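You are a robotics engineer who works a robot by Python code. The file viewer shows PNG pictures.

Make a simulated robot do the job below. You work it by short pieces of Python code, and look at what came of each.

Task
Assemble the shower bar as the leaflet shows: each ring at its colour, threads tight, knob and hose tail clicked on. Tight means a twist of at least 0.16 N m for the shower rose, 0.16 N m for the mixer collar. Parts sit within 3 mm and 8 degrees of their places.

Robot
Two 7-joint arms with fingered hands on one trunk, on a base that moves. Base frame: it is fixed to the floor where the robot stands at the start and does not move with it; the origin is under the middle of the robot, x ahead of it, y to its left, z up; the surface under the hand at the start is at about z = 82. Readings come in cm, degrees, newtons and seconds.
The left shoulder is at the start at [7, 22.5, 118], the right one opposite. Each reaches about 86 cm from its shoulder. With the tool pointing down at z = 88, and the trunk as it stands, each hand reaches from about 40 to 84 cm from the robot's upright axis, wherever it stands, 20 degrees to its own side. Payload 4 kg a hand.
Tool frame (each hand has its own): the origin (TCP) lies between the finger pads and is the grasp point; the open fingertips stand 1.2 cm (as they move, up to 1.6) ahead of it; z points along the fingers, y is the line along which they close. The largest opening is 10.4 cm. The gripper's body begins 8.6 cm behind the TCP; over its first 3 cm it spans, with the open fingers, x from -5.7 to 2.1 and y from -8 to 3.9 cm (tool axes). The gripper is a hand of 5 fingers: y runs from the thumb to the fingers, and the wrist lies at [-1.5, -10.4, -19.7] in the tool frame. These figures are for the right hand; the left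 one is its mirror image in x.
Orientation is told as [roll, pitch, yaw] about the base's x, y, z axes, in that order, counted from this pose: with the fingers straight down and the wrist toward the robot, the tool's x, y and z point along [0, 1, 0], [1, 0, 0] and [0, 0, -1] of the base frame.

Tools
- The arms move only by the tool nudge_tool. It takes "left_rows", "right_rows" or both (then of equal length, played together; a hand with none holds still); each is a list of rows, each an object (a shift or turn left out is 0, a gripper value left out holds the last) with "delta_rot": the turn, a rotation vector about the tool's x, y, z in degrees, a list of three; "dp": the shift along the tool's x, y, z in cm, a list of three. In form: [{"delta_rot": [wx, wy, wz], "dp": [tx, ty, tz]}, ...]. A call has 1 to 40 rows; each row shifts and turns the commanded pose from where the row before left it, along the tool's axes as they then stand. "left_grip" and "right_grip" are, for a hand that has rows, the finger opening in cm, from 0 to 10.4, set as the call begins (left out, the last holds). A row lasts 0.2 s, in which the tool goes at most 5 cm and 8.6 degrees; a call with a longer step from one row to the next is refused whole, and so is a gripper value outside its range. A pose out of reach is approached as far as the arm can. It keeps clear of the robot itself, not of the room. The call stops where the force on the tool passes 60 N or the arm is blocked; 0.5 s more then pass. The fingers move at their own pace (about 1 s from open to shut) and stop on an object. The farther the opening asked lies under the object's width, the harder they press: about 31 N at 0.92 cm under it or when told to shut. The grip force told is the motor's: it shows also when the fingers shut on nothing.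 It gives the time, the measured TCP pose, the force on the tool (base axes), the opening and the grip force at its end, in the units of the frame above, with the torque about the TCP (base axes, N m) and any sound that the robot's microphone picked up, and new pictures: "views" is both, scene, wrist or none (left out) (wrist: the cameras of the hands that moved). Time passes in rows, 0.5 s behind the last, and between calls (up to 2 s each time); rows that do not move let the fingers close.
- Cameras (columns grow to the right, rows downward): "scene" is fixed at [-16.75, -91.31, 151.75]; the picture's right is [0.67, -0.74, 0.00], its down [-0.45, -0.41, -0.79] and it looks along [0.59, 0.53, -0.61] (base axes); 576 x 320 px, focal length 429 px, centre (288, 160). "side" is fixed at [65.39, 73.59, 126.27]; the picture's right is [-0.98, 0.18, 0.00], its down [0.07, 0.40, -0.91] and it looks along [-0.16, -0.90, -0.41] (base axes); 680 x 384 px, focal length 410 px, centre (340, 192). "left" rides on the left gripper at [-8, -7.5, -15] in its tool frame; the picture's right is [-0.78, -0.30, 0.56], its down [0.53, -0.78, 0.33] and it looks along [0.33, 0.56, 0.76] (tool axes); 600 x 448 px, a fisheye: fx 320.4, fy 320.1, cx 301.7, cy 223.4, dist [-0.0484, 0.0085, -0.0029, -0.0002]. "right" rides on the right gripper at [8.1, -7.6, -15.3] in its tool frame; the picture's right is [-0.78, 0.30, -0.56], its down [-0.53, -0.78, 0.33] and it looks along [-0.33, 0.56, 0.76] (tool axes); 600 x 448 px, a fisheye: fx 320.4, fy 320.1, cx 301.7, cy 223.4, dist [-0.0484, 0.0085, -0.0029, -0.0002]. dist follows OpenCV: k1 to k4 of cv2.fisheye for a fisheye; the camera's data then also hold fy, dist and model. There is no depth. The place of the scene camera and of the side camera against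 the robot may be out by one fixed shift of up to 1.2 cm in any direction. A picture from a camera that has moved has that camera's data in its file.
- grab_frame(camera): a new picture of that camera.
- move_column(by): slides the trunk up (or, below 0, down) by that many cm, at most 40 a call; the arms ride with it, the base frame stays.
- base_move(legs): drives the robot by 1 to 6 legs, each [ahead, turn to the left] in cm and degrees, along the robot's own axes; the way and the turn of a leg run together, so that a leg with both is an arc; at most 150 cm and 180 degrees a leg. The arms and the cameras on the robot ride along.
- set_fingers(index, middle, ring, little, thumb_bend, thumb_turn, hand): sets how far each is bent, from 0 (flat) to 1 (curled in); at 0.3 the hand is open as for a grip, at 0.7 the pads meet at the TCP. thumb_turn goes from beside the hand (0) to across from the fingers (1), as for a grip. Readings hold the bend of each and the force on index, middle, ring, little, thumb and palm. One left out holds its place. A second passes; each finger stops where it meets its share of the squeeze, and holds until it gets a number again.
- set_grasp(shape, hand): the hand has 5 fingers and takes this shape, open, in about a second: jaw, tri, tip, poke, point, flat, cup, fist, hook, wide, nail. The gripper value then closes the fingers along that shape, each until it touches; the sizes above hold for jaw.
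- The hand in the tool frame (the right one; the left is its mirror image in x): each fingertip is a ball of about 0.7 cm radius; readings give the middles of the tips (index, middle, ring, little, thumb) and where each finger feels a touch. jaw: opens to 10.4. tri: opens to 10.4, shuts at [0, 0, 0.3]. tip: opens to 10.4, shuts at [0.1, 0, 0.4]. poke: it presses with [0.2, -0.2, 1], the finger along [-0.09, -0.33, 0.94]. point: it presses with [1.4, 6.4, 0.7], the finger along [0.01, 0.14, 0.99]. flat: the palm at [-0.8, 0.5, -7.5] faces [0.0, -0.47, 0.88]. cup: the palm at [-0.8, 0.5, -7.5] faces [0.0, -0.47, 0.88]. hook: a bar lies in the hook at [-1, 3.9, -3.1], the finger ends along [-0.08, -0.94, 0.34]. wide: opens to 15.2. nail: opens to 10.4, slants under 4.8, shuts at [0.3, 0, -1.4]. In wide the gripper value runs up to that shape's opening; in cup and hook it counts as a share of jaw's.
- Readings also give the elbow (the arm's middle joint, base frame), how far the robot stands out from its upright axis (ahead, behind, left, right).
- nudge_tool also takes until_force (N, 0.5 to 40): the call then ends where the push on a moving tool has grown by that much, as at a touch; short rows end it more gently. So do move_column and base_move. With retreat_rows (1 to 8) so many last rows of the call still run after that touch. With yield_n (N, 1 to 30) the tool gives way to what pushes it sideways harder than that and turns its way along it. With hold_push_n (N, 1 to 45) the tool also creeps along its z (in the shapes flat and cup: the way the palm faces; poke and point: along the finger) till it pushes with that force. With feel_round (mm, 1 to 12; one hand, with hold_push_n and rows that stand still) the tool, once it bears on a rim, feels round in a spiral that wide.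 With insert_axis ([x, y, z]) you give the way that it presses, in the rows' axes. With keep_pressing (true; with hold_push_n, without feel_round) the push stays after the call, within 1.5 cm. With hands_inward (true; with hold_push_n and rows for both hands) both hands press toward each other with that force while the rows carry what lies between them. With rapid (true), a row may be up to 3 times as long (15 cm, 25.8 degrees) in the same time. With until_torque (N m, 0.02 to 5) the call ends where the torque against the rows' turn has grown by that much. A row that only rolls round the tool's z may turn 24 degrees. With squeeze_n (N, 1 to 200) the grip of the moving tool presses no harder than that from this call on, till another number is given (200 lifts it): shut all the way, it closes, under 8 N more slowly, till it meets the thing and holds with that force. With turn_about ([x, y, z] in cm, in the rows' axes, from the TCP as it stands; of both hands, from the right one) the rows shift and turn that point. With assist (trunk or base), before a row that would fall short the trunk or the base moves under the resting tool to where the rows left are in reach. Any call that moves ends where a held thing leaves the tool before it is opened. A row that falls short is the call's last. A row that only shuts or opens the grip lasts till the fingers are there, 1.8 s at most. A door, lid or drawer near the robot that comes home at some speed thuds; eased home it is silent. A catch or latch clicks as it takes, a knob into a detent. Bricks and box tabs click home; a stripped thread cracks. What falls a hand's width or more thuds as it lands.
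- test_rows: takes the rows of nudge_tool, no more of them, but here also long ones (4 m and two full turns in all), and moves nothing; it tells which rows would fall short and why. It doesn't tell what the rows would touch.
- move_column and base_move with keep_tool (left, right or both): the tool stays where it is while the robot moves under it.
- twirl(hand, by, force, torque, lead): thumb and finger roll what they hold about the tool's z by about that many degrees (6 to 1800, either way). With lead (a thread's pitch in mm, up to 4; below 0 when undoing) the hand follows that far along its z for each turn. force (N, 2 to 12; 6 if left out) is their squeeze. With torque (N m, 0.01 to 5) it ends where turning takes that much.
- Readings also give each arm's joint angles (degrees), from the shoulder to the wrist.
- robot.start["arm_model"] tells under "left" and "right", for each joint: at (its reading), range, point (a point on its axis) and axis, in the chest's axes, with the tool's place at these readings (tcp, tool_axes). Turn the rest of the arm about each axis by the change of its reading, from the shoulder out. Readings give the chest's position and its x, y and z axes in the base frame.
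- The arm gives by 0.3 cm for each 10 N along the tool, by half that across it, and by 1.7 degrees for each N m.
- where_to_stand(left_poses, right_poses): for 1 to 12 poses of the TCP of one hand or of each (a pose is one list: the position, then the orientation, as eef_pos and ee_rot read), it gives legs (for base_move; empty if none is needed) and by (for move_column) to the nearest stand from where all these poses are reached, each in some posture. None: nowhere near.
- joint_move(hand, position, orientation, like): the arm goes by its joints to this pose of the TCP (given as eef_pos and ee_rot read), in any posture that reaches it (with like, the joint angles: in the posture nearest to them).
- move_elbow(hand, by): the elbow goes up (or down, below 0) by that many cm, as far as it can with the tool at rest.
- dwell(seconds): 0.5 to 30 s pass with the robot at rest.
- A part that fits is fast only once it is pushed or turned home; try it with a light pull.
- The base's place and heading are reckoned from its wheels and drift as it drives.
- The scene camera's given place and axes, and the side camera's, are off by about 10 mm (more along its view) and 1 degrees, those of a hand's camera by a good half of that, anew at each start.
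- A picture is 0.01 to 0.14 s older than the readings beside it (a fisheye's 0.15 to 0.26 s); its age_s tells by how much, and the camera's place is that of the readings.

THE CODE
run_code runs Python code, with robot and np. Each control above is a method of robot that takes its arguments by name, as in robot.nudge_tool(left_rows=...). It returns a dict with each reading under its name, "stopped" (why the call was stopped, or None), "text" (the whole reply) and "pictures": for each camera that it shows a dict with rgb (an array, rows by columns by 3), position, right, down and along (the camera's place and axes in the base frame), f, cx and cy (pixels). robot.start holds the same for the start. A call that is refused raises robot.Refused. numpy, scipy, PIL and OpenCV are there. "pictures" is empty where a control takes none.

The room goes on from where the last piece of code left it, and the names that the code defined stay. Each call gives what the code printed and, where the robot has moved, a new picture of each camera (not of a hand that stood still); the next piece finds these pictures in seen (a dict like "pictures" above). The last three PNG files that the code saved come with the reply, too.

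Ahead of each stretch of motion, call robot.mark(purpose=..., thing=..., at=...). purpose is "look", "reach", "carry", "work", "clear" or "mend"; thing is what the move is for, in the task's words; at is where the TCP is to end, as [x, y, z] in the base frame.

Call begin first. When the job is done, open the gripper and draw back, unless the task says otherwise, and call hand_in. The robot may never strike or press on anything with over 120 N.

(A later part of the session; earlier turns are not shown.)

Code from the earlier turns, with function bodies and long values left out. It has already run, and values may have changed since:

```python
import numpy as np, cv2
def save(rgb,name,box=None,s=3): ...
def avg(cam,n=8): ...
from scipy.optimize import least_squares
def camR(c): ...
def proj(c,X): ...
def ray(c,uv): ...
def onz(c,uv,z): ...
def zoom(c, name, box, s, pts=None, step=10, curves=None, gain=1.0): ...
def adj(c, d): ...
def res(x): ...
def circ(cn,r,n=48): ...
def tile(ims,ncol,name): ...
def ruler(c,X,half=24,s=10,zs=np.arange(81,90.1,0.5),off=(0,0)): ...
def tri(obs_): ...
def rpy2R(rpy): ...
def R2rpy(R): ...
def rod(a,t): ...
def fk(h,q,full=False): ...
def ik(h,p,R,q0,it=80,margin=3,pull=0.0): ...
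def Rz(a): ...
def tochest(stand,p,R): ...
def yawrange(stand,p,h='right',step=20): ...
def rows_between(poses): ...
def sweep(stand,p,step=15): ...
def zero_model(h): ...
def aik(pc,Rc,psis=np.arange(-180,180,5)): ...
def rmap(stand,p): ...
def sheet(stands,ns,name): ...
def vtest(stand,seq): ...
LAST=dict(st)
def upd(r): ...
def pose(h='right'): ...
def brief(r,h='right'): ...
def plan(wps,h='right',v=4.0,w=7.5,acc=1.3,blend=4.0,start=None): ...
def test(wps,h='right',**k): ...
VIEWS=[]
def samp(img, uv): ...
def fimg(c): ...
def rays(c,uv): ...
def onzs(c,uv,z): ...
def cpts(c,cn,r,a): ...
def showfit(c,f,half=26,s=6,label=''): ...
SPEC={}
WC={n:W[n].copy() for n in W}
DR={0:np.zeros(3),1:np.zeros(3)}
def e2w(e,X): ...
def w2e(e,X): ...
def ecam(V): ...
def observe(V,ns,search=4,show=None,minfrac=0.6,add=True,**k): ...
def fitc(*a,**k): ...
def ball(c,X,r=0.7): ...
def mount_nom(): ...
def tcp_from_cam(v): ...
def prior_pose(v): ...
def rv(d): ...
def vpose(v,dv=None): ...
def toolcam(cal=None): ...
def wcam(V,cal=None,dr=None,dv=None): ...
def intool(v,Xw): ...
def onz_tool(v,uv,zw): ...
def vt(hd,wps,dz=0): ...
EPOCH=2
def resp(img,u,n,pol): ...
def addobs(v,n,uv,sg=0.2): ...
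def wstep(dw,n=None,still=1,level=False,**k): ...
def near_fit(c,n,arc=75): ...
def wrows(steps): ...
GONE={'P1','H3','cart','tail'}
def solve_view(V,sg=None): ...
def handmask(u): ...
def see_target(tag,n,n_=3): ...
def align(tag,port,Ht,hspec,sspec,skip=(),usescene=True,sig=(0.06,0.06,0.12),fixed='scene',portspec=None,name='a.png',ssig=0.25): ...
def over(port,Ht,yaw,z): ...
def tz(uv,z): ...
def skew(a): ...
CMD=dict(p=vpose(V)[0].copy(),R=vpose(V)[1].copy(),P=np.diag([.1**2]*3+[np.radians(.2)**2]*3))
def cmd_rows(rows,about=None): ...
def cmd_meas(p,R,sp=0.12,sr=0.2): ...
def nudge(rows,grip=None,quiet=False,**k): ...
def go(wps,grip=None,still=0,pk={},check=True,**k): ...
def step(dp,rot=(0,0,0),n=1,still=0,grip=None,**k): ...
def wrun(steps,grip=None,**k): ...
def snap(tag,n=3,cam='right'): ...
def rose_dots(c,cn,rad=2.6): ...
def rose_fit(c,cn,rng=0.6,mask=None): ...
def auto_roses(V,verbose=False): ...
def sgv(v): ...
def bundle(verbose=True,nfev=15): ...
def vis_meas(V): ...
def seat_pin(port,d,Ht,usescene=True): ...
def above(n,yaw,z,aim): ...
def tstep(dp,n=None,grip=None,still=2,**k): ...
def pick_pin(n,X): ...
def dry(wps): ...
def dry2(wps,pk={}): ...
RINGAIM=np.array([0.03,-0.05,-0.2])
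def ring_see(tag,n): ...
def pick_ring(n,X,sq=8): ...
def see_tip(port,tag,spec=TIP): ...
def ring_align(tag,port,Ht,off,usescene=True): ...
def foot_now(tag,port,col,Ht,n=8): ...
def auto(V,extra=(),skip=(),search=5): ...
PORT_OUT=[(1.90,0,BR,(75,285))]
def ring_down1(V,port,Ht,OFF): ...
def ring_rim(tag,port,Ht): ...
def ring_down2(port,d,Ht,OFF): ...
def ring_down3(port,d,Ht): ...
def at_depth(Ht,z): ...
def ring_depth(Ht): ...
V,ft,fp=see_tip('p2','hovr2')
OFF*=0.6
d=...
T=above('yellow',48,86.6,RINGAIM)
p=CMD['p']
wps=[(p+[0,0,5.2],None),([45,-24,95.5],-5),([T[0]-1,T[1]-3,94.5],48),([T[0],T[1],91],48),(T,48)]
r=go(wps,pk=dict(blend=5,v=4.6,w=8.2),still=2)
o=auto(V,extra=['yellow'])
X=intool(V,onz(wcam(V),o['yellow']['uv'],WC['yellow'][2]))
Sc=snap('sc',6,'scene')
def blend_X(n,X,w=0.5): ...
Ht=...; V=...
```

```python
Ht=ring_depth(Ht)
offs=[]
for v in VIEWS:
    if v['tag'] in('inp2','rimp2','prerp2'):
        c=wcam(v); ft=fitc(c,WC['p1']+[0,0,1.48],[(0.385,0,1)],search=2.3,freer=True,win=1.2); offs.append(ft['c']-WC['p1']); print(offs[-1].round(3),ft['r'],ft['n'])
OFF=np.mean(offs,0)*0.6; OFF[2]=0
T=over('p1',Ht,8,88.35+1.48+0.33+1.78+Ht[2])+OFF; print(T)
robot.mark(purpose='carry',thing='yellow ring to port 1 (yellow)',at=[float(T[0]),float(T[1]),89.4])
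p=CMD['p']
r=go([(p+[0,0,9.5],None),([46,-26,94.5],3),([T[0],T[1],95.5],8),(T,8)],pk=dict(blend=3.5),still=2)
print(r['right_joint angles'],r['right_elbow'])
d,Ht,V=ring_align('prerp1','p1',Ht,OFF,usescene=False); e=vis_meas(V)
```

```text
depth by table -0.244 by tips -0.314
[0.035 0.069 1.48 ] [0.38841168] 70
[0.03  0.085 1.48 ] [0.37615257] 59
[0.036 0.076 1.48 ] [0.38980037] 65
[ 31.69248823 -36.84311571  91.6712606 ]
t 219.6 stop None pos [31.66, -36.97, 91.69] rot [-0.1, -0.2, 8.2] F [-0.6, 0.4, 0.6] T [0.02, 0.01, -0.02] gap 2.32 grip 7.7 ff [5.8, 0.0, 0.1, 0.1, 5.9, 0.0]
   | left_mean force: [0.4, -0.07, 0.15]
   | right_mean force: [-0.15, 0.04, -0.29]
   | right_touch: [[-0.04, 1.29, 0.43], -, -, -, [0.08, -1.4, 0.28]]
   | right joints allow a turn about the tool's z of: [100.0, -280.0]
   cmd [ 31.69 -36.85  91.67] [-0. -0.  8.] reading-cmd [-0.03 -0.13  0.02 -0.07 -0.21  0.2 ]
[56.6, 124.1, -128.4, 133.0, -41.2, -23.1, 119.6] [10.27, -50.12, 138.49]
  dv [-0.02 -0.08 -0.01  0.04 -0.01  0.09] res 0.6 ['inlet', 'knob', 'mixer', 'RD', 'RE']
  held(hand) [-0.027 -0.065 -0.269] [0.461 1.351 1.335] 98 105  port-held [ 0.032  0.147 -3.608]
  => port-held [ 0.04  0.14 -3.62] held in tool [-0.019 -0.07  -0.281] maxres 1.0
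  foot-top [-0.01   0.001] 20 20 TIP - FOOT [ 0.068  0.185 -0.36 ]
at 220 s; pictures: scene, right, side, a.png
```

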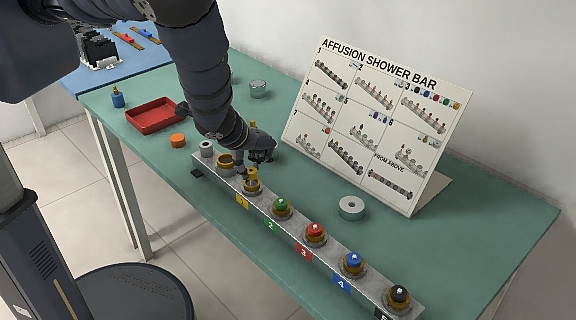

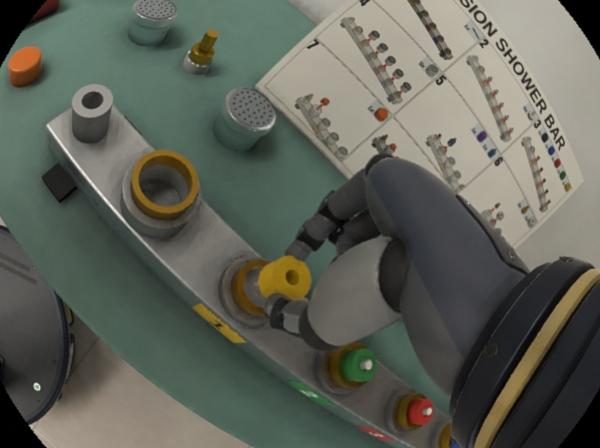

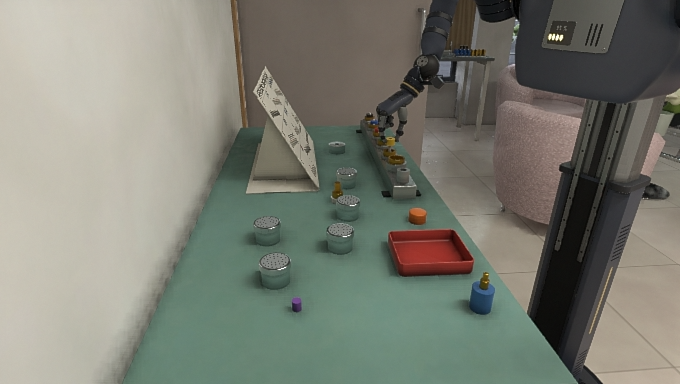

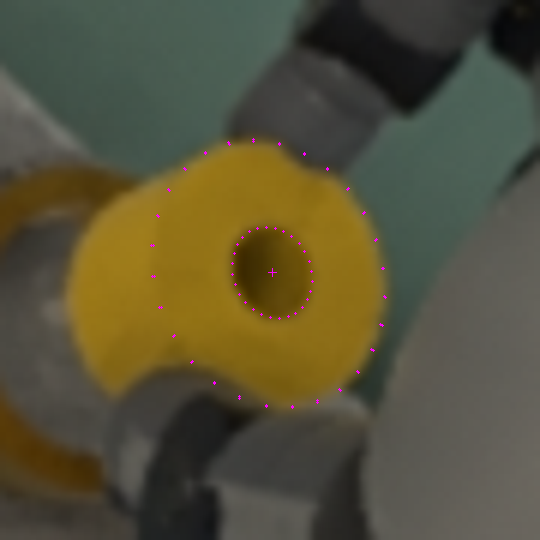

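```python
d,Ht=ring_down2('p1',d,Ht,OFF); print(d)
if d is not None and np.hypot(*d[:2])<0.16:
    d,r=ring_down3('p1',d,Ht); print(d)
```

```text
dv [ 0.01 -0.1   0.04  0.02 -0.03 -0.06] res 0.3 ['inlet', 'knob', 'mixer', 'RD', 'RE']
  held(hand) [-0.018 -0.07  -0.281] [0.461 1.344 1.335] 92 105  port-held [-0.1   -0.045 -3.458]
  => port-held [-0.1   -0.045 -3.458] held in tool [-0.019 -0.07  -0.281] maxres 1.3
  foot-top [-0.008 -0.   ] 20 20 TIP - FOOT [-0.073  0.001 -0.198]
  dv [ 0.02 -0.07  0.05  0.03 -0.02 -0.02] res 0.3 ['inlet', 'knob', 'mixer', 'RD', 'RE']
  held(hand) [-0.073 -0.039 -0.28 ] [0.463 1.336 1.32 ] 93 105  port-held [-1.410e-01  3.000e-03 -3.461e+00]
  => port-held [-0.12  -0.013 -3.497] held in tool [-0.054 -0.058 -0.316] maxres 0.9
  foot-top [-0.019 -0.012] 20 20 TIP - FOOT [-0.084  0.043 -0.237]
t 223.4 stop None pos [31.79, -36.63, 90.05] rot [-0.1, -0.2, 8.2] F [-0.4, -0.8, -0.8] T [0.02, 0.01, 0.02] gap 2.32 grip 8.0 ff [6.2, 0.1, 0.0, 0.0, 6.4, 0.0]
   | left_mean force: [-0.03, 0.2, 0.01]
   | right_mean force: [0.24, -0.16, -0.06]
   | right_touch: [[-0.13, 1.23, 0.37], -, -, -, [0.16, -1.29, 0.23]]
   | right joints allow a turn about the tool's z of: [100.0, -280.0]
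   cmd [ 31.64 -36.67  90.04] [-0. -0.  8.] reading-cmd [ 0.16  0.04  0.01 -0.07 -0.17  0.17]
  dv [-0.   -0.03  0.05  0.02 -0.05  0.03] res 0.5 ['inlet', 'mixer', 'RE']
  port-top [ 0.058 -0.167 -2.042] 27 38 port-foot [ 0.125 -0.176 -0.262] 17 20 top in tool [-0.017 -0.091 -0.317]
[ 0.10129182 -0.17283155 -0.26155911]
at 223 s; pictures: scene, right, side, a.png
```

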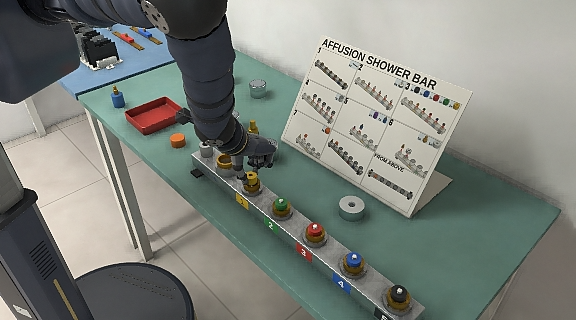

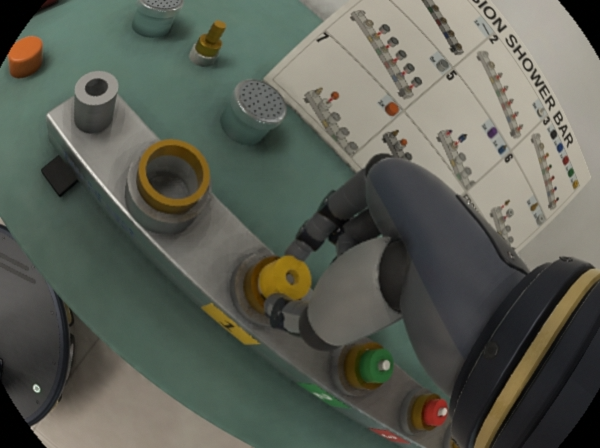

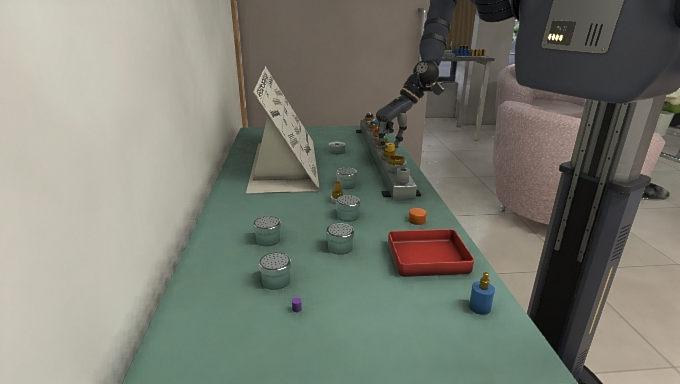

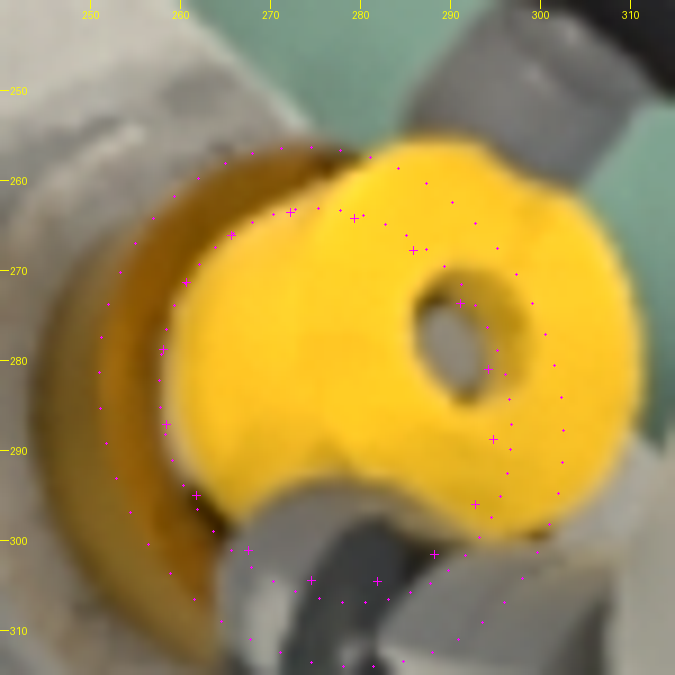

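```python
Ht=at_depth(Ht,-0.28)
r=wrun([[0.06,-0.12,-0.06],[0,0,0],[0,0,0]],quiet=True)
d=ring_rim('rimp1b','p1',Ht); print(d)
if np.hypot(*d[:2])<0.12:
    d,r=ring_down3('p1',d,Ht); print(d)
```

```text
dv [-0.03 -0.02  0.05  0.02 -0.02  0.02] res 0.4 ['inlet', 'mixer', 'RE']
  port-top [-0.023 -0.017 -1.95 ] 27 38 port-foot [-0.038 -0.002 -0.17 ] 20 20 top in tool [-0.029 -0.067 -0.28 ]
[-0.03231761 -0.00700426 -0.16990017]
t 226.1 stop None pos [31.95, -36.77, 89.4] rot [-0.1, -0.2, 8.2] F [0.6, -0.9, -0.3] T [0.02, 0.03, 0.01] gap 2.28 grip 7.4 ff [6.1, 0.0, 0.1, 0.1, 6.4, 0.1]
   | left_mean force: [0.36, 0.1, 0.22]
   | right_mean force: [-0.17, -0.31, -0.32]
   | right_touch: [[-0.01, 1.15, 0.39], -, -, -, [-0.04, -1.34, 0.29]]
   | right joints allow a turn about the tool's z of: [90.0, -280.0]
   cmd [ 31.71 -36.8   89.42] [-0.  -0.1  8.1] reading-cmd [ 0.26  0.03 -0.02 -0.06 -0.16  0.16]
  dv [-0.08 -0.03  0.02  0.02 -0.01 -0.01] res 0.3 ['inlet', 'mixer', 'RE']
  port-top [-0.024 -0.027 -1.361] 29 38 port-foot [-0.167  0.037  0.419] 19 20 top in tool [-0.028 -0.071 -0.28 ]
[-0.11669103  0.01459264  0.4188942 ]
at 226 s; pictures: scene, right, side, a.png
```

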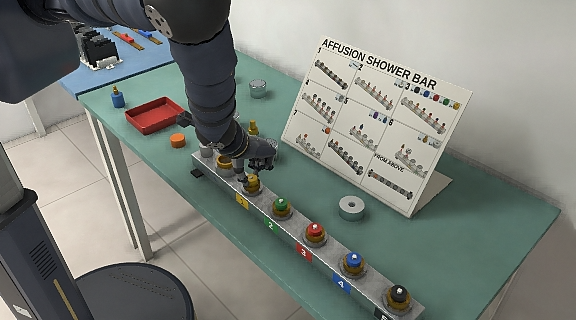

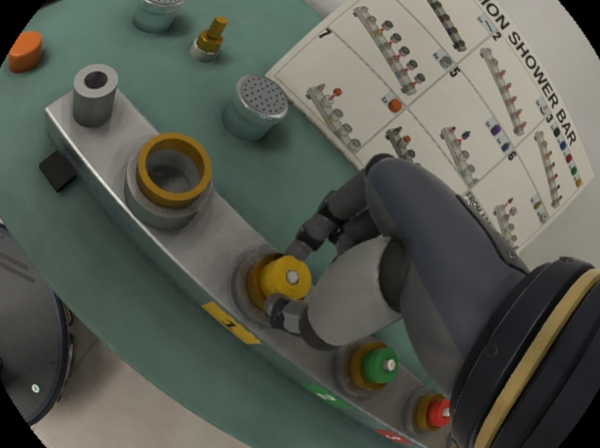

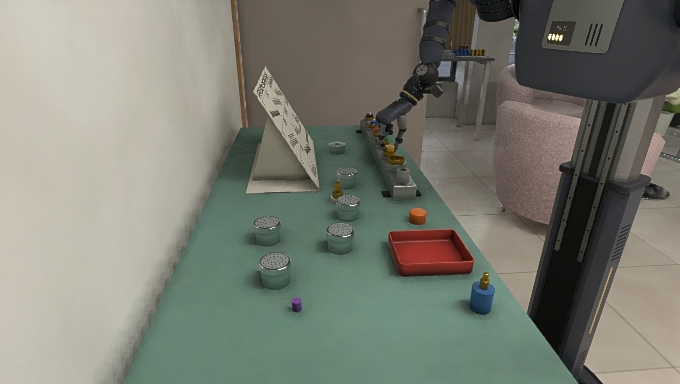

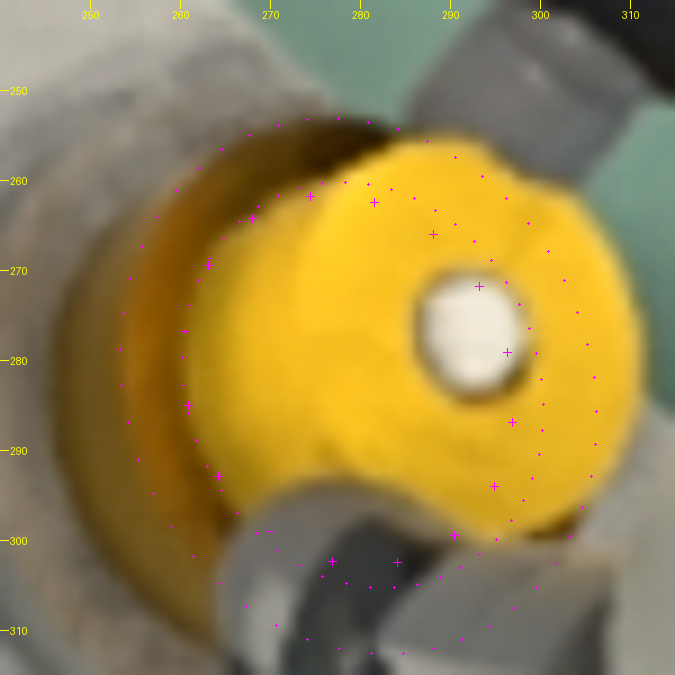

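```python
robot.mark(purpose='clear',thing='yellow ring, in port 1',at=[31.7,-36.8,93])
r=wrun([[0,0,0.05],[0,0,0.15],[0,0,0.3]],grip=3.8,quiet=True); SPEC['p1']=PORT_OUT
ROSEAIM=np.array([0.0,-0.05,-0.3])
T=above('RE',-8,89.3,ROSEAIM); p=CMD['p']
wps=[(p+[0,0,3.6],None),([T[0],T[1],93.6],-8),(T,-8)]
robot.mark(purpose='reach',thing='first shower rose',at=[float(T[0]),float(T[1]),86.2])
r=go(wps,grip=6.6,pk=dict(blend=3),still=2); print(r['right_joint angles'],r['right_fingertips'])
V=snap('hovRE'); o=auto(V); solve_view(V); print(list(o)); X=intool(V,onz(wcam(V),o['RE']['uv'],WC['RE'][2])); print(X,o['RE']['scale']); e=vis_meas(V)
Sd=snap('sd',8,'side'); c=wcam(Sd)
u=proj(c,WC['RA'])[0].astype(int)
im1=zoom(Sd,None,(u[0]-22,u[1]-14,u[0]+22,u[1]+34),15,step=0,curves=[proj(c,circ(WC['RA']-[0,0,h],r_,40)) for h,r_ in((0.15,2.65),(1.3,2.65),(4.38,2.45))])
v=[v for v in VIEWS if v['tag']=='gripP4'][0]; c=wcam(v); u=proj(c,WC['RB'])[0].astype(int)
im2=zoom(v,None,(u[0]-56,u[1]-36,u[0]+44,u[1]+64),7.2,step=0,gain=1.3,curves=[proj(c,circ(WC['RB']-[0,0,h],r_,40)) for h,r_ in((0.15,2.65),(1.3,2.65),(4.38,2.45))])
tile([im1,im2],2,'a.png')
```

```text
t 230.4 stop None pos [46.5, -27.23, 89.24] rot [0.2, -0.2, -8.1] F [-1.0, -0.1, 0.2] T [-0.02, 0.03, 0.01] gap 6.42 grip 0.1 ff [0.0, 0.1, 0.0, 0.1, 0.0, 0.1]
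   | left_mean force: [0.45, -0.18, -0.33]
   | right_mean force: [-0.35, -0.72, -0.03]
   | right joints allow a turn about the tool's z of: [100.0, -50.0]
   cmd [ 46.35 -27.45  89.3 ] [ 0. -0. -8.] reading-cmd [ 0.16  0.24 -0.06  0.17 -0.23 -0.1 ]
[43.5, 91.5, -94.9, 128.8, 5.6, -54.3, 108.8] [[0.05, 4.02, 0.37], [-0.92, -0.36, -4.65], [-2.57, -0.67, -5.49], [-3.66, -0.95, -6.22], [-0.02, -4.06, 0.36]]
  dv [-0.02  0.03  0.02  0.01 -0.    0.  ] res 0.1 ['RD', 'RE']
['RD', 'RE']
[-0.14232056 -0.07902347  2.82084616] 0.9991658406360305
at 230 s; pictures: scene, right, side, a.png
```

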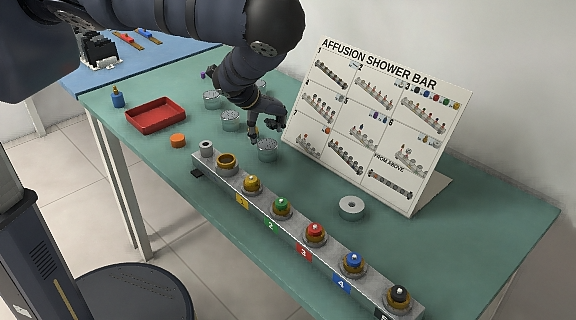

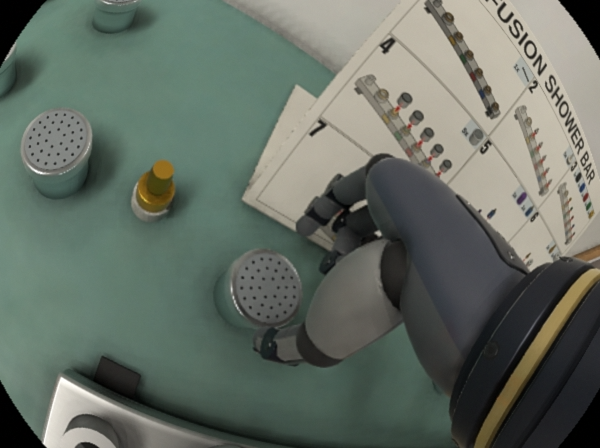

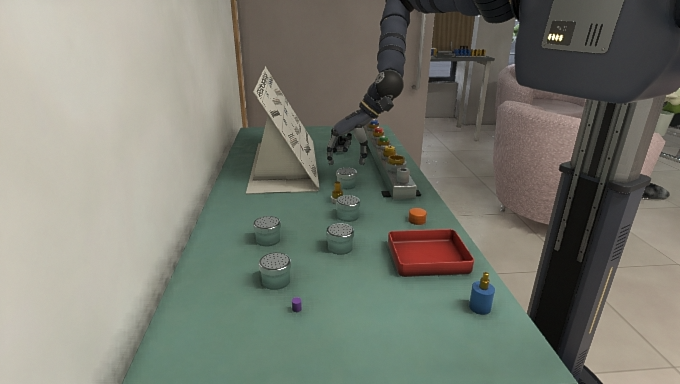

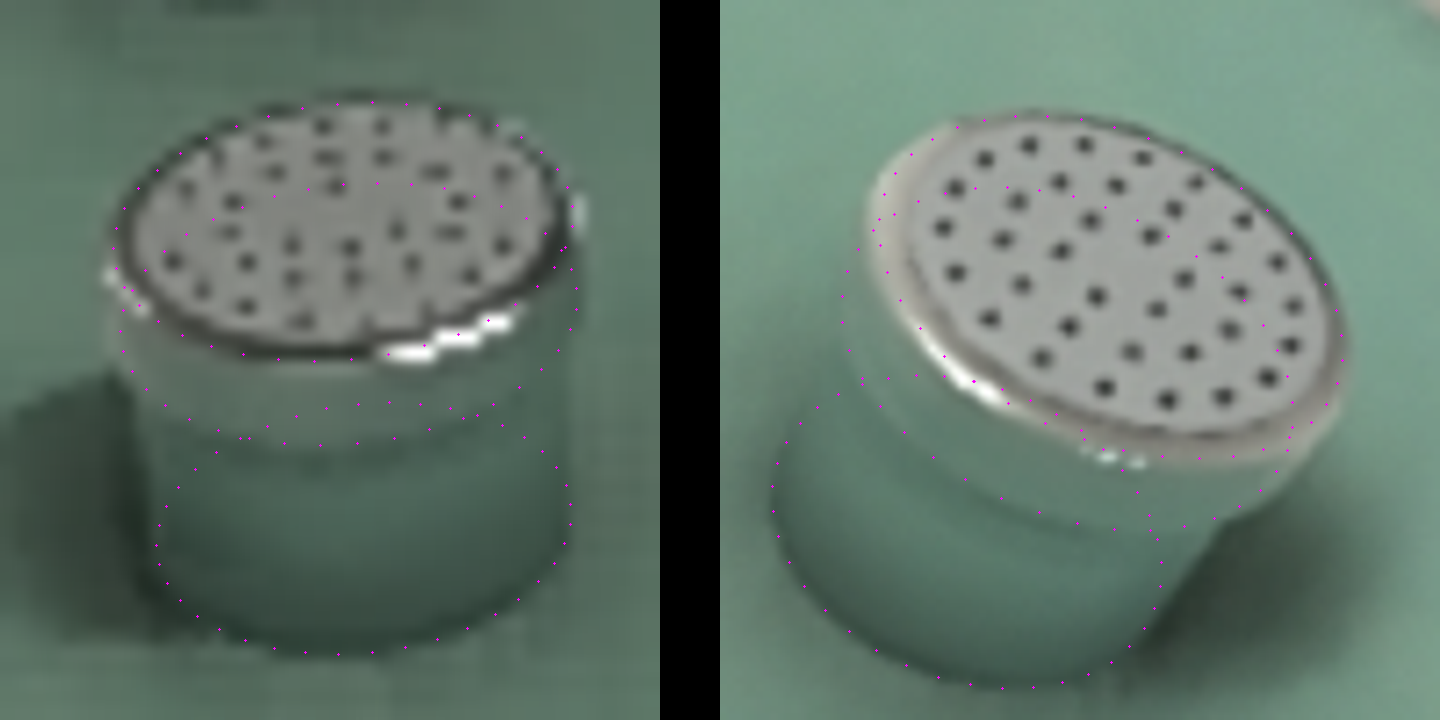

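```python
ROSEAIM=np.array([0.02,-0.03,-0.45])
def rose_pnp(V,Ht,rng=0.6):
    """pose of a rose face in the tool frame, from its spray holes"""
    tc=toolcam(); tc['rgb']=V['rgb']; tc['_f']=fimg(V)
    # work in a mirrored-free frame with z up: (x,-y,-z)
    S=np.diag([1.,-1,-1]); c=dict(tc); c['position']=S@tc['position']
    for k in('right','down','along'): c[k]=S@tc[k]
    f=rose_fit(c,S@np.array(Ht,float),rng=rng)
    if f is None: return None
    P3=np.c_[f['pat'],np.zeros(len(f['pat']))]
    s=least_squares(lambda x:(proj(c,P3@(rv([x[3],x[4],0])@Rz(x[5])).T+x[:3])-f['pts']).ravel(),np.r_[f['c'],0,0,f['ang']],loss='soft_l1',f_scale=0.15)
    x=s.x; ax=S@(rv([x[3],x[4],0])@[0,0,-1.])
    return dict(c=S@x[:3],ax=ax,ang=x[5]%60,n=f['n'],rms=np.sqrt(np.mean(s.fun**2)),pts=f['pts'])
def rose_state(V,Ht,label=''):
    q=rose_pnp(V,Ht); p_,R_=vpose(V); aw=R_@q['ax']; cw=e2w(V['epoch'],p_+R_@q['c'])
    ex=R_@np.array([1.,0,0]); q['wang']=(np.degrees(np.arctan2(ex[1],ex[0]))+q['ang'])%60
    q['cw']=cw; q['aw']=aw
    print('  rose',label,'in tool',q['c'].round(3),'tilt(tool x,y)',np.degrees(q['ax'][:2]).round(1),'world',cw.round(3),'tilt(world)',np.degrees(aw[:2]).round(1),'ang',round(q['wang'],1),q['n'],round(q['rms'],2)); return q
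def pick_rose(n,X,sq=10):
    r=tstep(X-ROSEAIM)
    V=snap('at'+n); o=auto(V); solve_view(V); q=rose_state(V,ROSEAIM); X=q['c']
    if abs(X[0]-ROSEAIM[0])>0.2 or abs(X[1]-ROSEAIM[1])>0.3 or abs(X[2]-ROSEAIM[2])>0.2:
        r=step((X-ROSEAIM)*[0.8,0.8,0.6],still=2); V=snap('at2'+n); o=auto(V); solve_view(V); q=rose_state(V,ROSEAIM)
    vis_meas(V); V0=V
    r=step([0,0,0],grip=0,squeeze_n=sq); GONE.add(n); print(r['right_fingertips'])
    V=snap('grip'+n); V['dv']=np.r_[vpose(V0)[0]-V['pp'][0],V0['dv'][3:]]; q=rose_state(V,q['c'])
    zoom(V,'a.png',(225,205,365,345),5,pts=q['pts'])
    return V,q
V,q=pick_rose('RE',blend_X('RE',X))
```

```text
t 231.7 stop None pos [46.24, -27.4, 86.03] rot [0.2, -0.2, -8.1] F [0.5, -1.0, 0.3] T [-0.02, 0.02, 0.0] gap 6.42 grip 0.0 ff [0.1, 0.0, 0.0, 0.0, 0.1, 0.0]
   | left_mean force: [-0.1, -0.48, 0.35]
   | right_mean force: [0.29, 0.23, -0.12]
   | right joints allow a turn about the tool's z of: [100.0, -50.0]
   cmd [ 46.3  -27.53  86.05] [ 0. -0. -8.] reading-cmd [-0.06  0.14 -0.02  0.16 -0.21 -0.1 ]
  dv [-0.04 -0.01  0.09  0.01 -0.    0.04] res 0.2 ['RD', 'RE']
  rose  in tool [ 0.026  0.093 -0.377] tilt(tool x,y) [-0.4  0.1] world [ 46.256 -27.335  86.507] tilt(world) [ 0.3 -0.2] ang 50.9 34 0.22
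t 233.2 stop None pos [46.27, -27.41, 86.08] rot [0.2, -0.3, -8.1] F [0.4, 0.1, -0.1] T [-0.03, -0.02, 0.01] gap 4.85 grip 10.4 ff [9.3, 0.0, 0.1, 0.0, 9.0, 0.0]
   | left_mean force: [-0.17, 0.01, -0.01]
   | right_mean force: [0.19, -0.03, 0.01]
   | right_touch: [[0.01, 2.69, 0.46], -, -, -, [0.05, -2.74, 0.43]]
   | right joints allow a turn about the tool's z of: [100.0, -50.0]
[[0.05, 3.1, 0.43], [-0.88, -0.41, -5.31], [-2.4, -0.73, -6.05], [-3.59, -0.68, -6.62], [-0.03, -3.22, 0.29]]
  rose  in tool [ 0.063 -0.016 -0.451] tilt(tool x,y) [-0.1 -0.2] world [ 46.152 -27.284  86.581] tilt(world) [0.1 0.2] ang 50.7 33 0.14
at 233 s; pictures: scene, right, side, a.png
```

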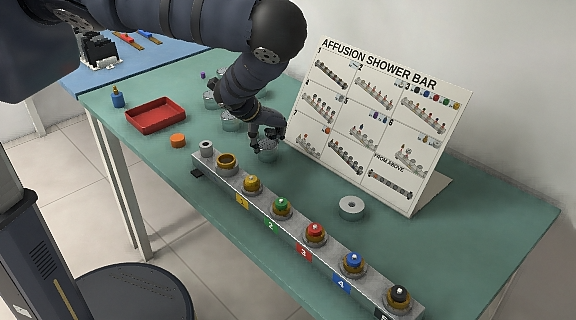

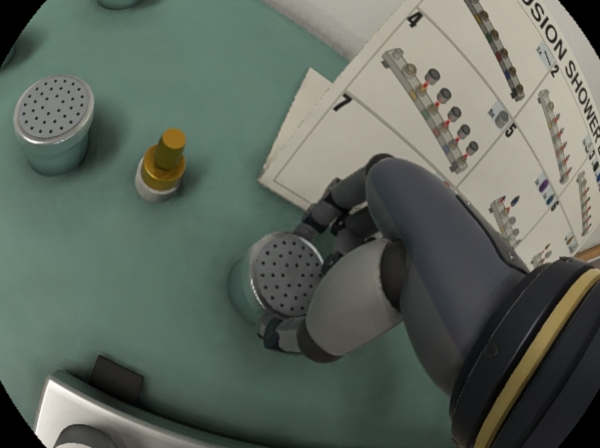

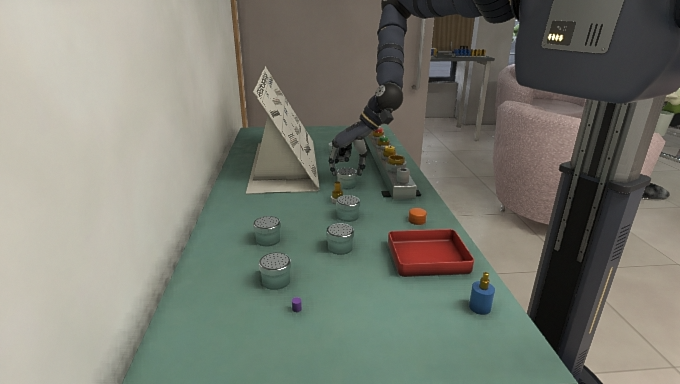

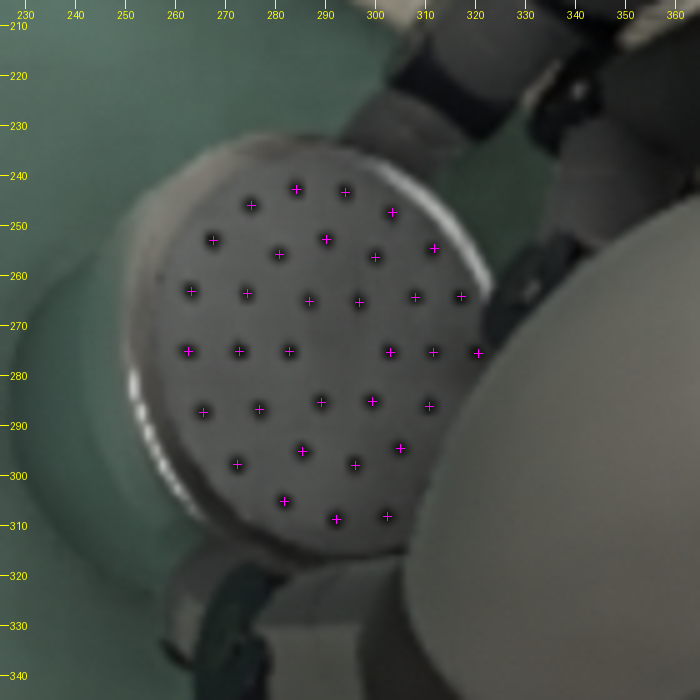

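```python
def rose_align(tag,port,Ht):
    V=snap(tag,3); o=auto(V,skip=[port]); solve_view(V); q=rose_state(V,Ht); vis_meas(V)
    foot=q['cw']+q['aw']*4.38; d=(WC[port]-foot)@Rz(DR[EPOCH][2]); print('  port-foot',d.round(3)); return d,q,V
Ht=q['c']; T=over('p3',Ht,-45,92.7)
robot.mark(purpose='carry',thing='first shower rose to port 3',at=[float(T[0]),float(T[1]),92])
p=CMD['p']
r=go([(p+[0,0,7],None),([41,-46,96.5],-32),([T[0],T[1],97],-45),(T,-45)],pk=dict(blend=3,v=3.5),still=2)
print(r['right_joint angles'],r['right_elbow'])
d,q,V=rose_align('pres3','p3',Ht)
Sc=snap('sc',6,'scene'); c2=wcam(Sc); zoom(Sc,'b.png',(290,195,345,255),12,curves=[proj(c2,circ(q['cw']+q['aw']*4.38,2.48))])
```

```text
t 237.0 stop None pos [29.69, -56.87, 92.71] rot [-0.3, -0.1, -45.1] F [0.9, -0.7, -0.4] T [-0.02, -0.03, 0.02] gap 4.81 grip 10.0 ff [9.1, 0.0, 0.0, 0.1, 9.0, 0.0]
   | left_mean force: [-0.41, 0.09, -0.25]
   | right_mean force: [-0.32, 0.39, -1.42]
   | right_touch: [[0.07, 2.68, 0.55], -, -, -, [0.0, -2.69, 0.39]]
   | right joints allow a turn about the tool's z of: [120.0, -360.0]
   cmd [ 29.72 -56.82  92.71] [ -0.  -0. -45.] reading-cmd [-0.03 -0.05  0.01 -0.28  0.14 -0.1 ]
[62.4, 132.7, -126.4, 116.3, 0.1, -26.7, 121.6] [5.47, -49.0, 139.3]
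  dv [-0.06 -0.03 -0.   -0.01  0.01 -0.  ] res 0.1 ['collar', 'p2']
  rose  in tool [ 0.021 -0.021 -0.336] tilt(tool x,y) [-0.  -0.2] world [ 29.591 -56.72   93.056] tilt(world) [-0.2 -0.1] ang 13.3 34 0.19
  port-foot [ 0.177  0.065 -0.325]
at 237 s; pictures: scene, right, side, b.png
```

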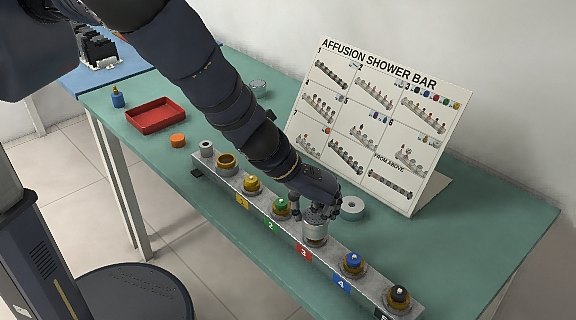

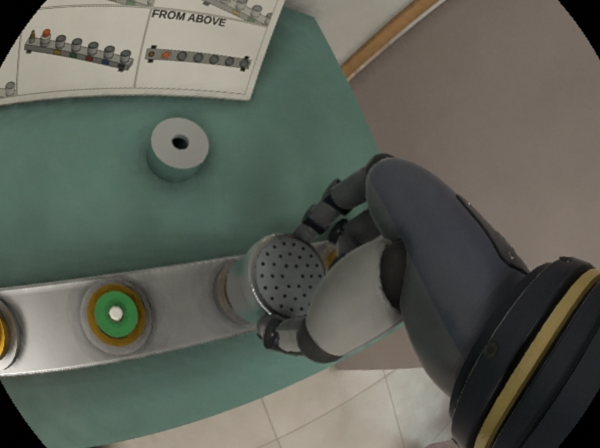

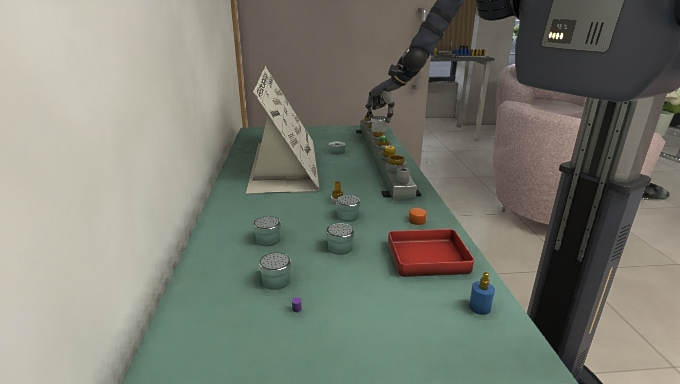

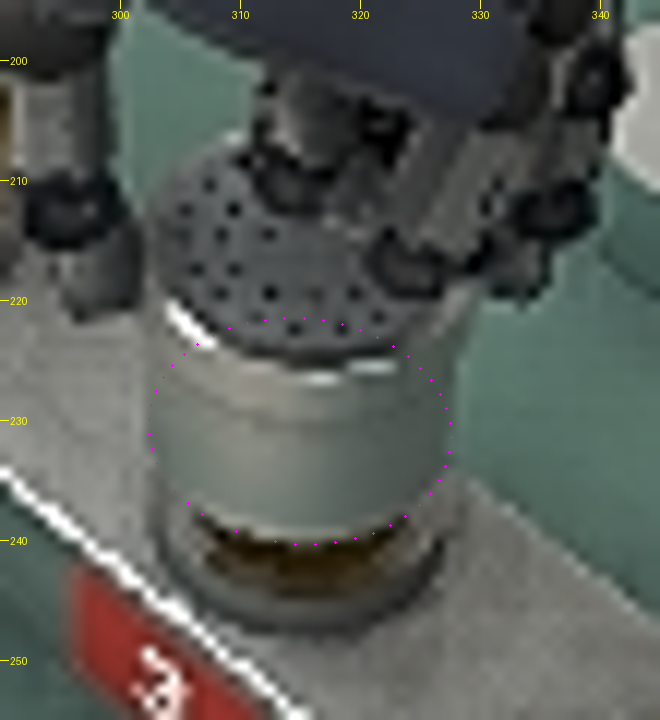

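```python
r=wrun([[d[0]*0.85,d[1]*0.85,-0.12],[0,0,0],[0,0,0]],quiet=True)
d,q,V=rose_align('pres3b','p3',q['c'])
if np.hypot(*d[:2])<0.1:
    r=wrun([[d[0]*0.8,d[1]*0.8,-0.1]]+[[0,0,-0.1]]*13,until_force=3.0)
    d,q,V=rose_align('sets3','p3',q['c'])
    Sc=snap('sc',6,'scene'); c2=wcam(Sc); zoom(Sc,'b.png',(290,195,345,255),12,curves=[proj(c2,circ(q['cw']+q['aw']*4.38,2.48))])
```

```text
dv [-0.02 -0.03  0.04 -0.01 -0.02 -0.03] res 0.4 ['collar', 'p2']
  rose  in tool [ 0.025 -0.025 -0.343] tilt(tool x,y) [-0.1 -0.3] world [ 29.793 -56.616  93.01 ] tilt(world) [-0.3  0.1] ang 13.3 34 0.19
  port-foot [-0.017 -0.051 -0.279]
t 240.8 stop stopped in row 12 (right hand): the force on the tool changed by as much as was asked; the commanded pose now lies on the row's line, as far along as the tool got pos [29.89, -56.8, 91.74] rot [-0.3, -0.1, -45.1] F [0.6, 0.4, 1.4] T [0.03, 0.02, 0.05] gap 4.72 grip 9.9 ff [9.4, 0.1, 0.0, 0.0, 9.5, 0.1]
   | right_touch: [[0.0, 2.63, 0.41], -, -, -, [0.0, -2.86, 0.34]]
   | right joints allow a turn about the tool's z of: [120.0, -360.0]
   | stopped in row 12 (right hand): the force on the tool changed by as much as was asked; the commanded pose now lies on the row's line, as far along as the tool got
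   cmd [ 29.84 -56.81  91.74] [ -0.  -0. -45.] reading-cmd [ 0.05  0.01  0.   -0.25  0.13 -0.08]
  dv [-0.03 -0.01 -0.01 -0.    0.01  0.  ] res 0.1 ['collar', 'p2']
  rose  in tool [-0.021 -0.068 -0.333] tilt(tool x,y) [0.4 0.2] world [ 29.747 -56.683  92.088] tilt(world) [ 0.4 -0.1] ang 13.9 34 0.2
  port-foot [-0.028  0.026  0.643]
at 241 s; pictures: scene, right, side, b.png
```

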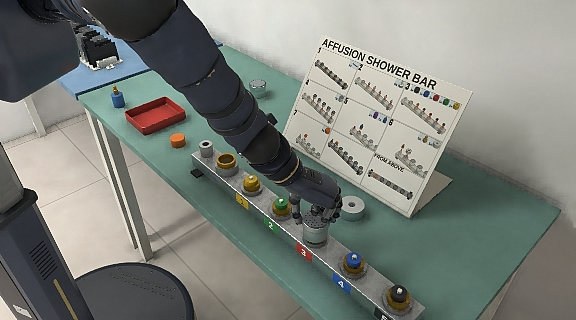

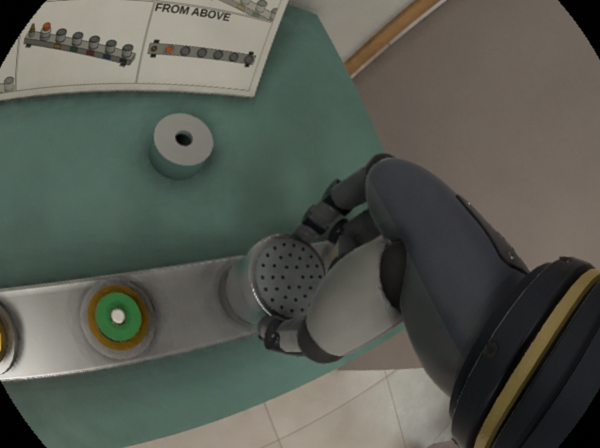

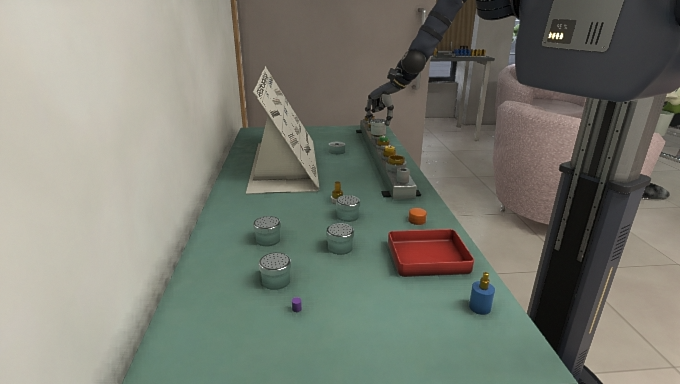

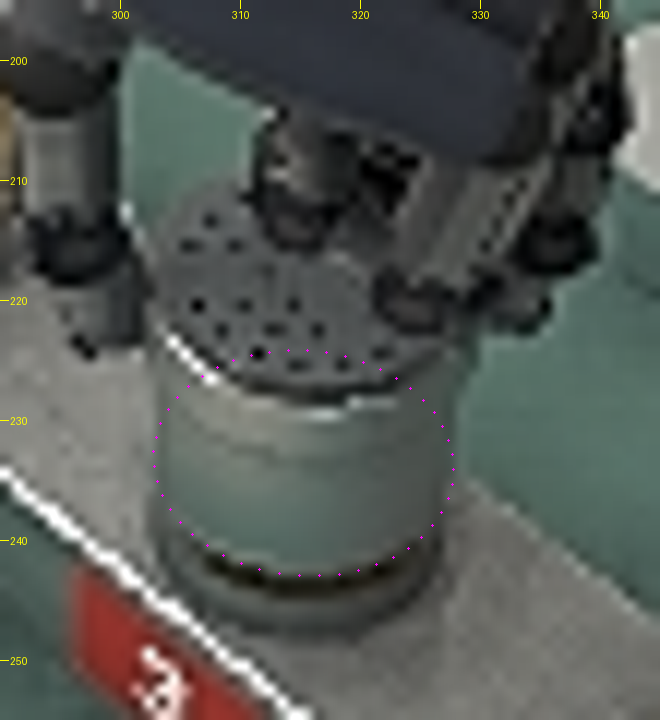

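```python
def after(r):
    upd(r); brief(r); p,R=pose(); CMD.update(p=p.copy(),R=R.copy(),P=np.diag([.15**2]*3+[np.radians(.3)**2]*3)); return r
robot.mark(purpose='work',thing='screw the first shower rose onto port 3',at=[29.8,-56.8,91.1])
q0=q
r=after(robot.twirl(hand='right',by=200,force=6,torque=0.2,lead=3)); print(r['right_fingertips'])
d,q,V=rose_align('tw3a','p3',q['c'])
Sc=snap('sc',6,'scene'); c2=wcam(Sc); zoom(Sc,'b.png',(290,195,345,255),12,curves=[proj(c2,circ(q['cw']+q['aw']*4.38,2.48))])
```

```text
t 255.5 stop None pos [29.92, -56.75, 91.5] rot [-0.3, -0.1, -45.1] F [0.3, -0.4, 0.2] T [0.04, 0.01, 0.02] gap 6.68 grip 0.1 ff [0.1, 0.0, 0.0, 0.1, 0.0, 0.0]
   | fingers rolled: 201.0
   | strokes: 7
[[0.72, 3.37, 0.45], [-0.95, -0.28, -5.18], [-2.45, -0.46, -5.88], [-3.56, -0.68, -6.48], [-0.97, -3.47, 0.39]]
  dv [-0.07 -0.03  0.06 -0.01 -0.03 -0.01] res 0.5 ['collar', 'p2']
  rose  in tool [ 0.005 -0.048 -0.336] tilt(tool x,y) [ 0.3 -0.1] world [ 29.758 -56.684  91.92 ] tilt(world) [0.1 0.2] ang 48.8 34 0.09
  port-foot [-0.015  0.009  0.811]
at 256 s; pictures: scene, right, side, b.png
```

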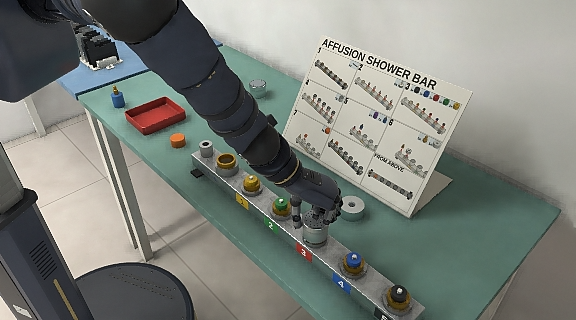

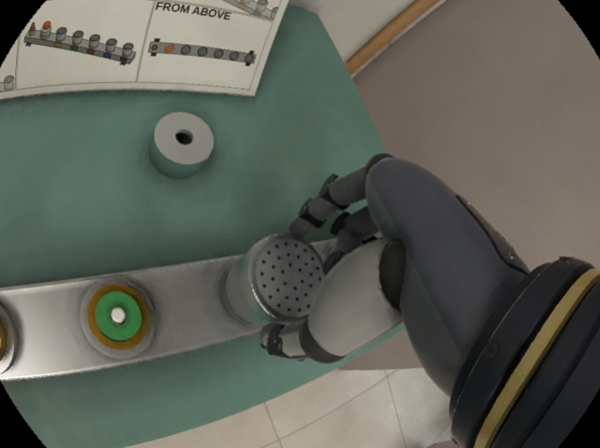

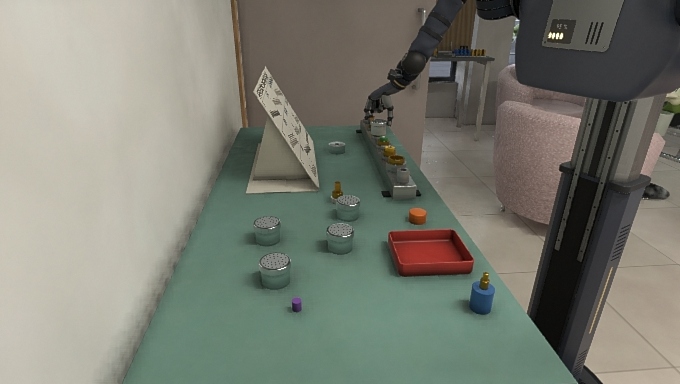

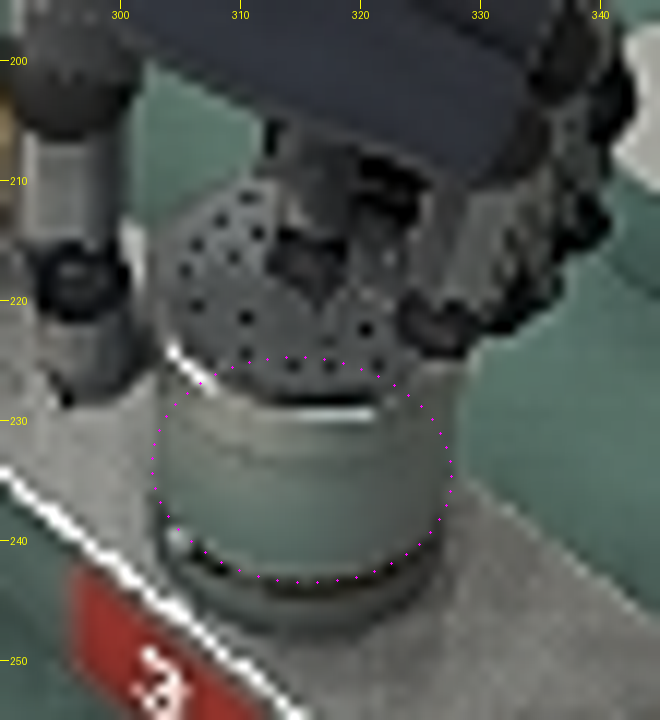

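```python
r=after(robot.twirl(hand='right',by=840,force=7,torque=0.22,lead=3)); print(r['right_fingertips'])
d,q,V=rose_align('tw3b','p3',q['c'])
Sc=snap('sc',6,'scene'); c2=wcam(Sc); zoom(Sc,'b.png',(290,195,345,255),12,curves=[proj(c2,circ(q['cw']+q['aw']*4.38,2.48))])
```

```text
t 312.0 stop the twist at the wrist rose to the torque asked for pos [29.89, -57.0, 91.05] rot [0.2, -0.2, -66.9] F [-0.1, -0.2, 0.5] T [-0.01, -0.01, -0.01] gap 6.56 grip 0.0 ff [0.0, 0.0, 0.0, 0.0, 0.0, 0.1]
   | left_mean force: [-0.02, 0.06, -0.19]
   | right_mean force: [-0.3, -0.14, 0.27]
   | fingers rolled: 675.0
   | strokes: 21
   | stopped: the twist at the wrist rose to the torque asked for
[[-0.04, 3.76, 0.4], [-0.92, -0.42, -4.68], [-2.45, -0.7, -5.59], [-3.62, -0.84, -6.16], [-0.04, -3.92, 0.25]]
  dv [ 0.05  0.1   0.    0.01 -0.01  0.02] res 0.3 ['collar', 'p2']
  rose  in tool [-0.104 -0.131 -0.43 ] tilt(tool x,y) [ 0.  -0.2] world [ 29.757 -56.68   91.503] tilt(world) [0.3 0.1] ang 13.9 33 0.17
  port-foot [-0.029  0.015  1.228]
at 312 s; pictures: scene, right, side, b.png
```

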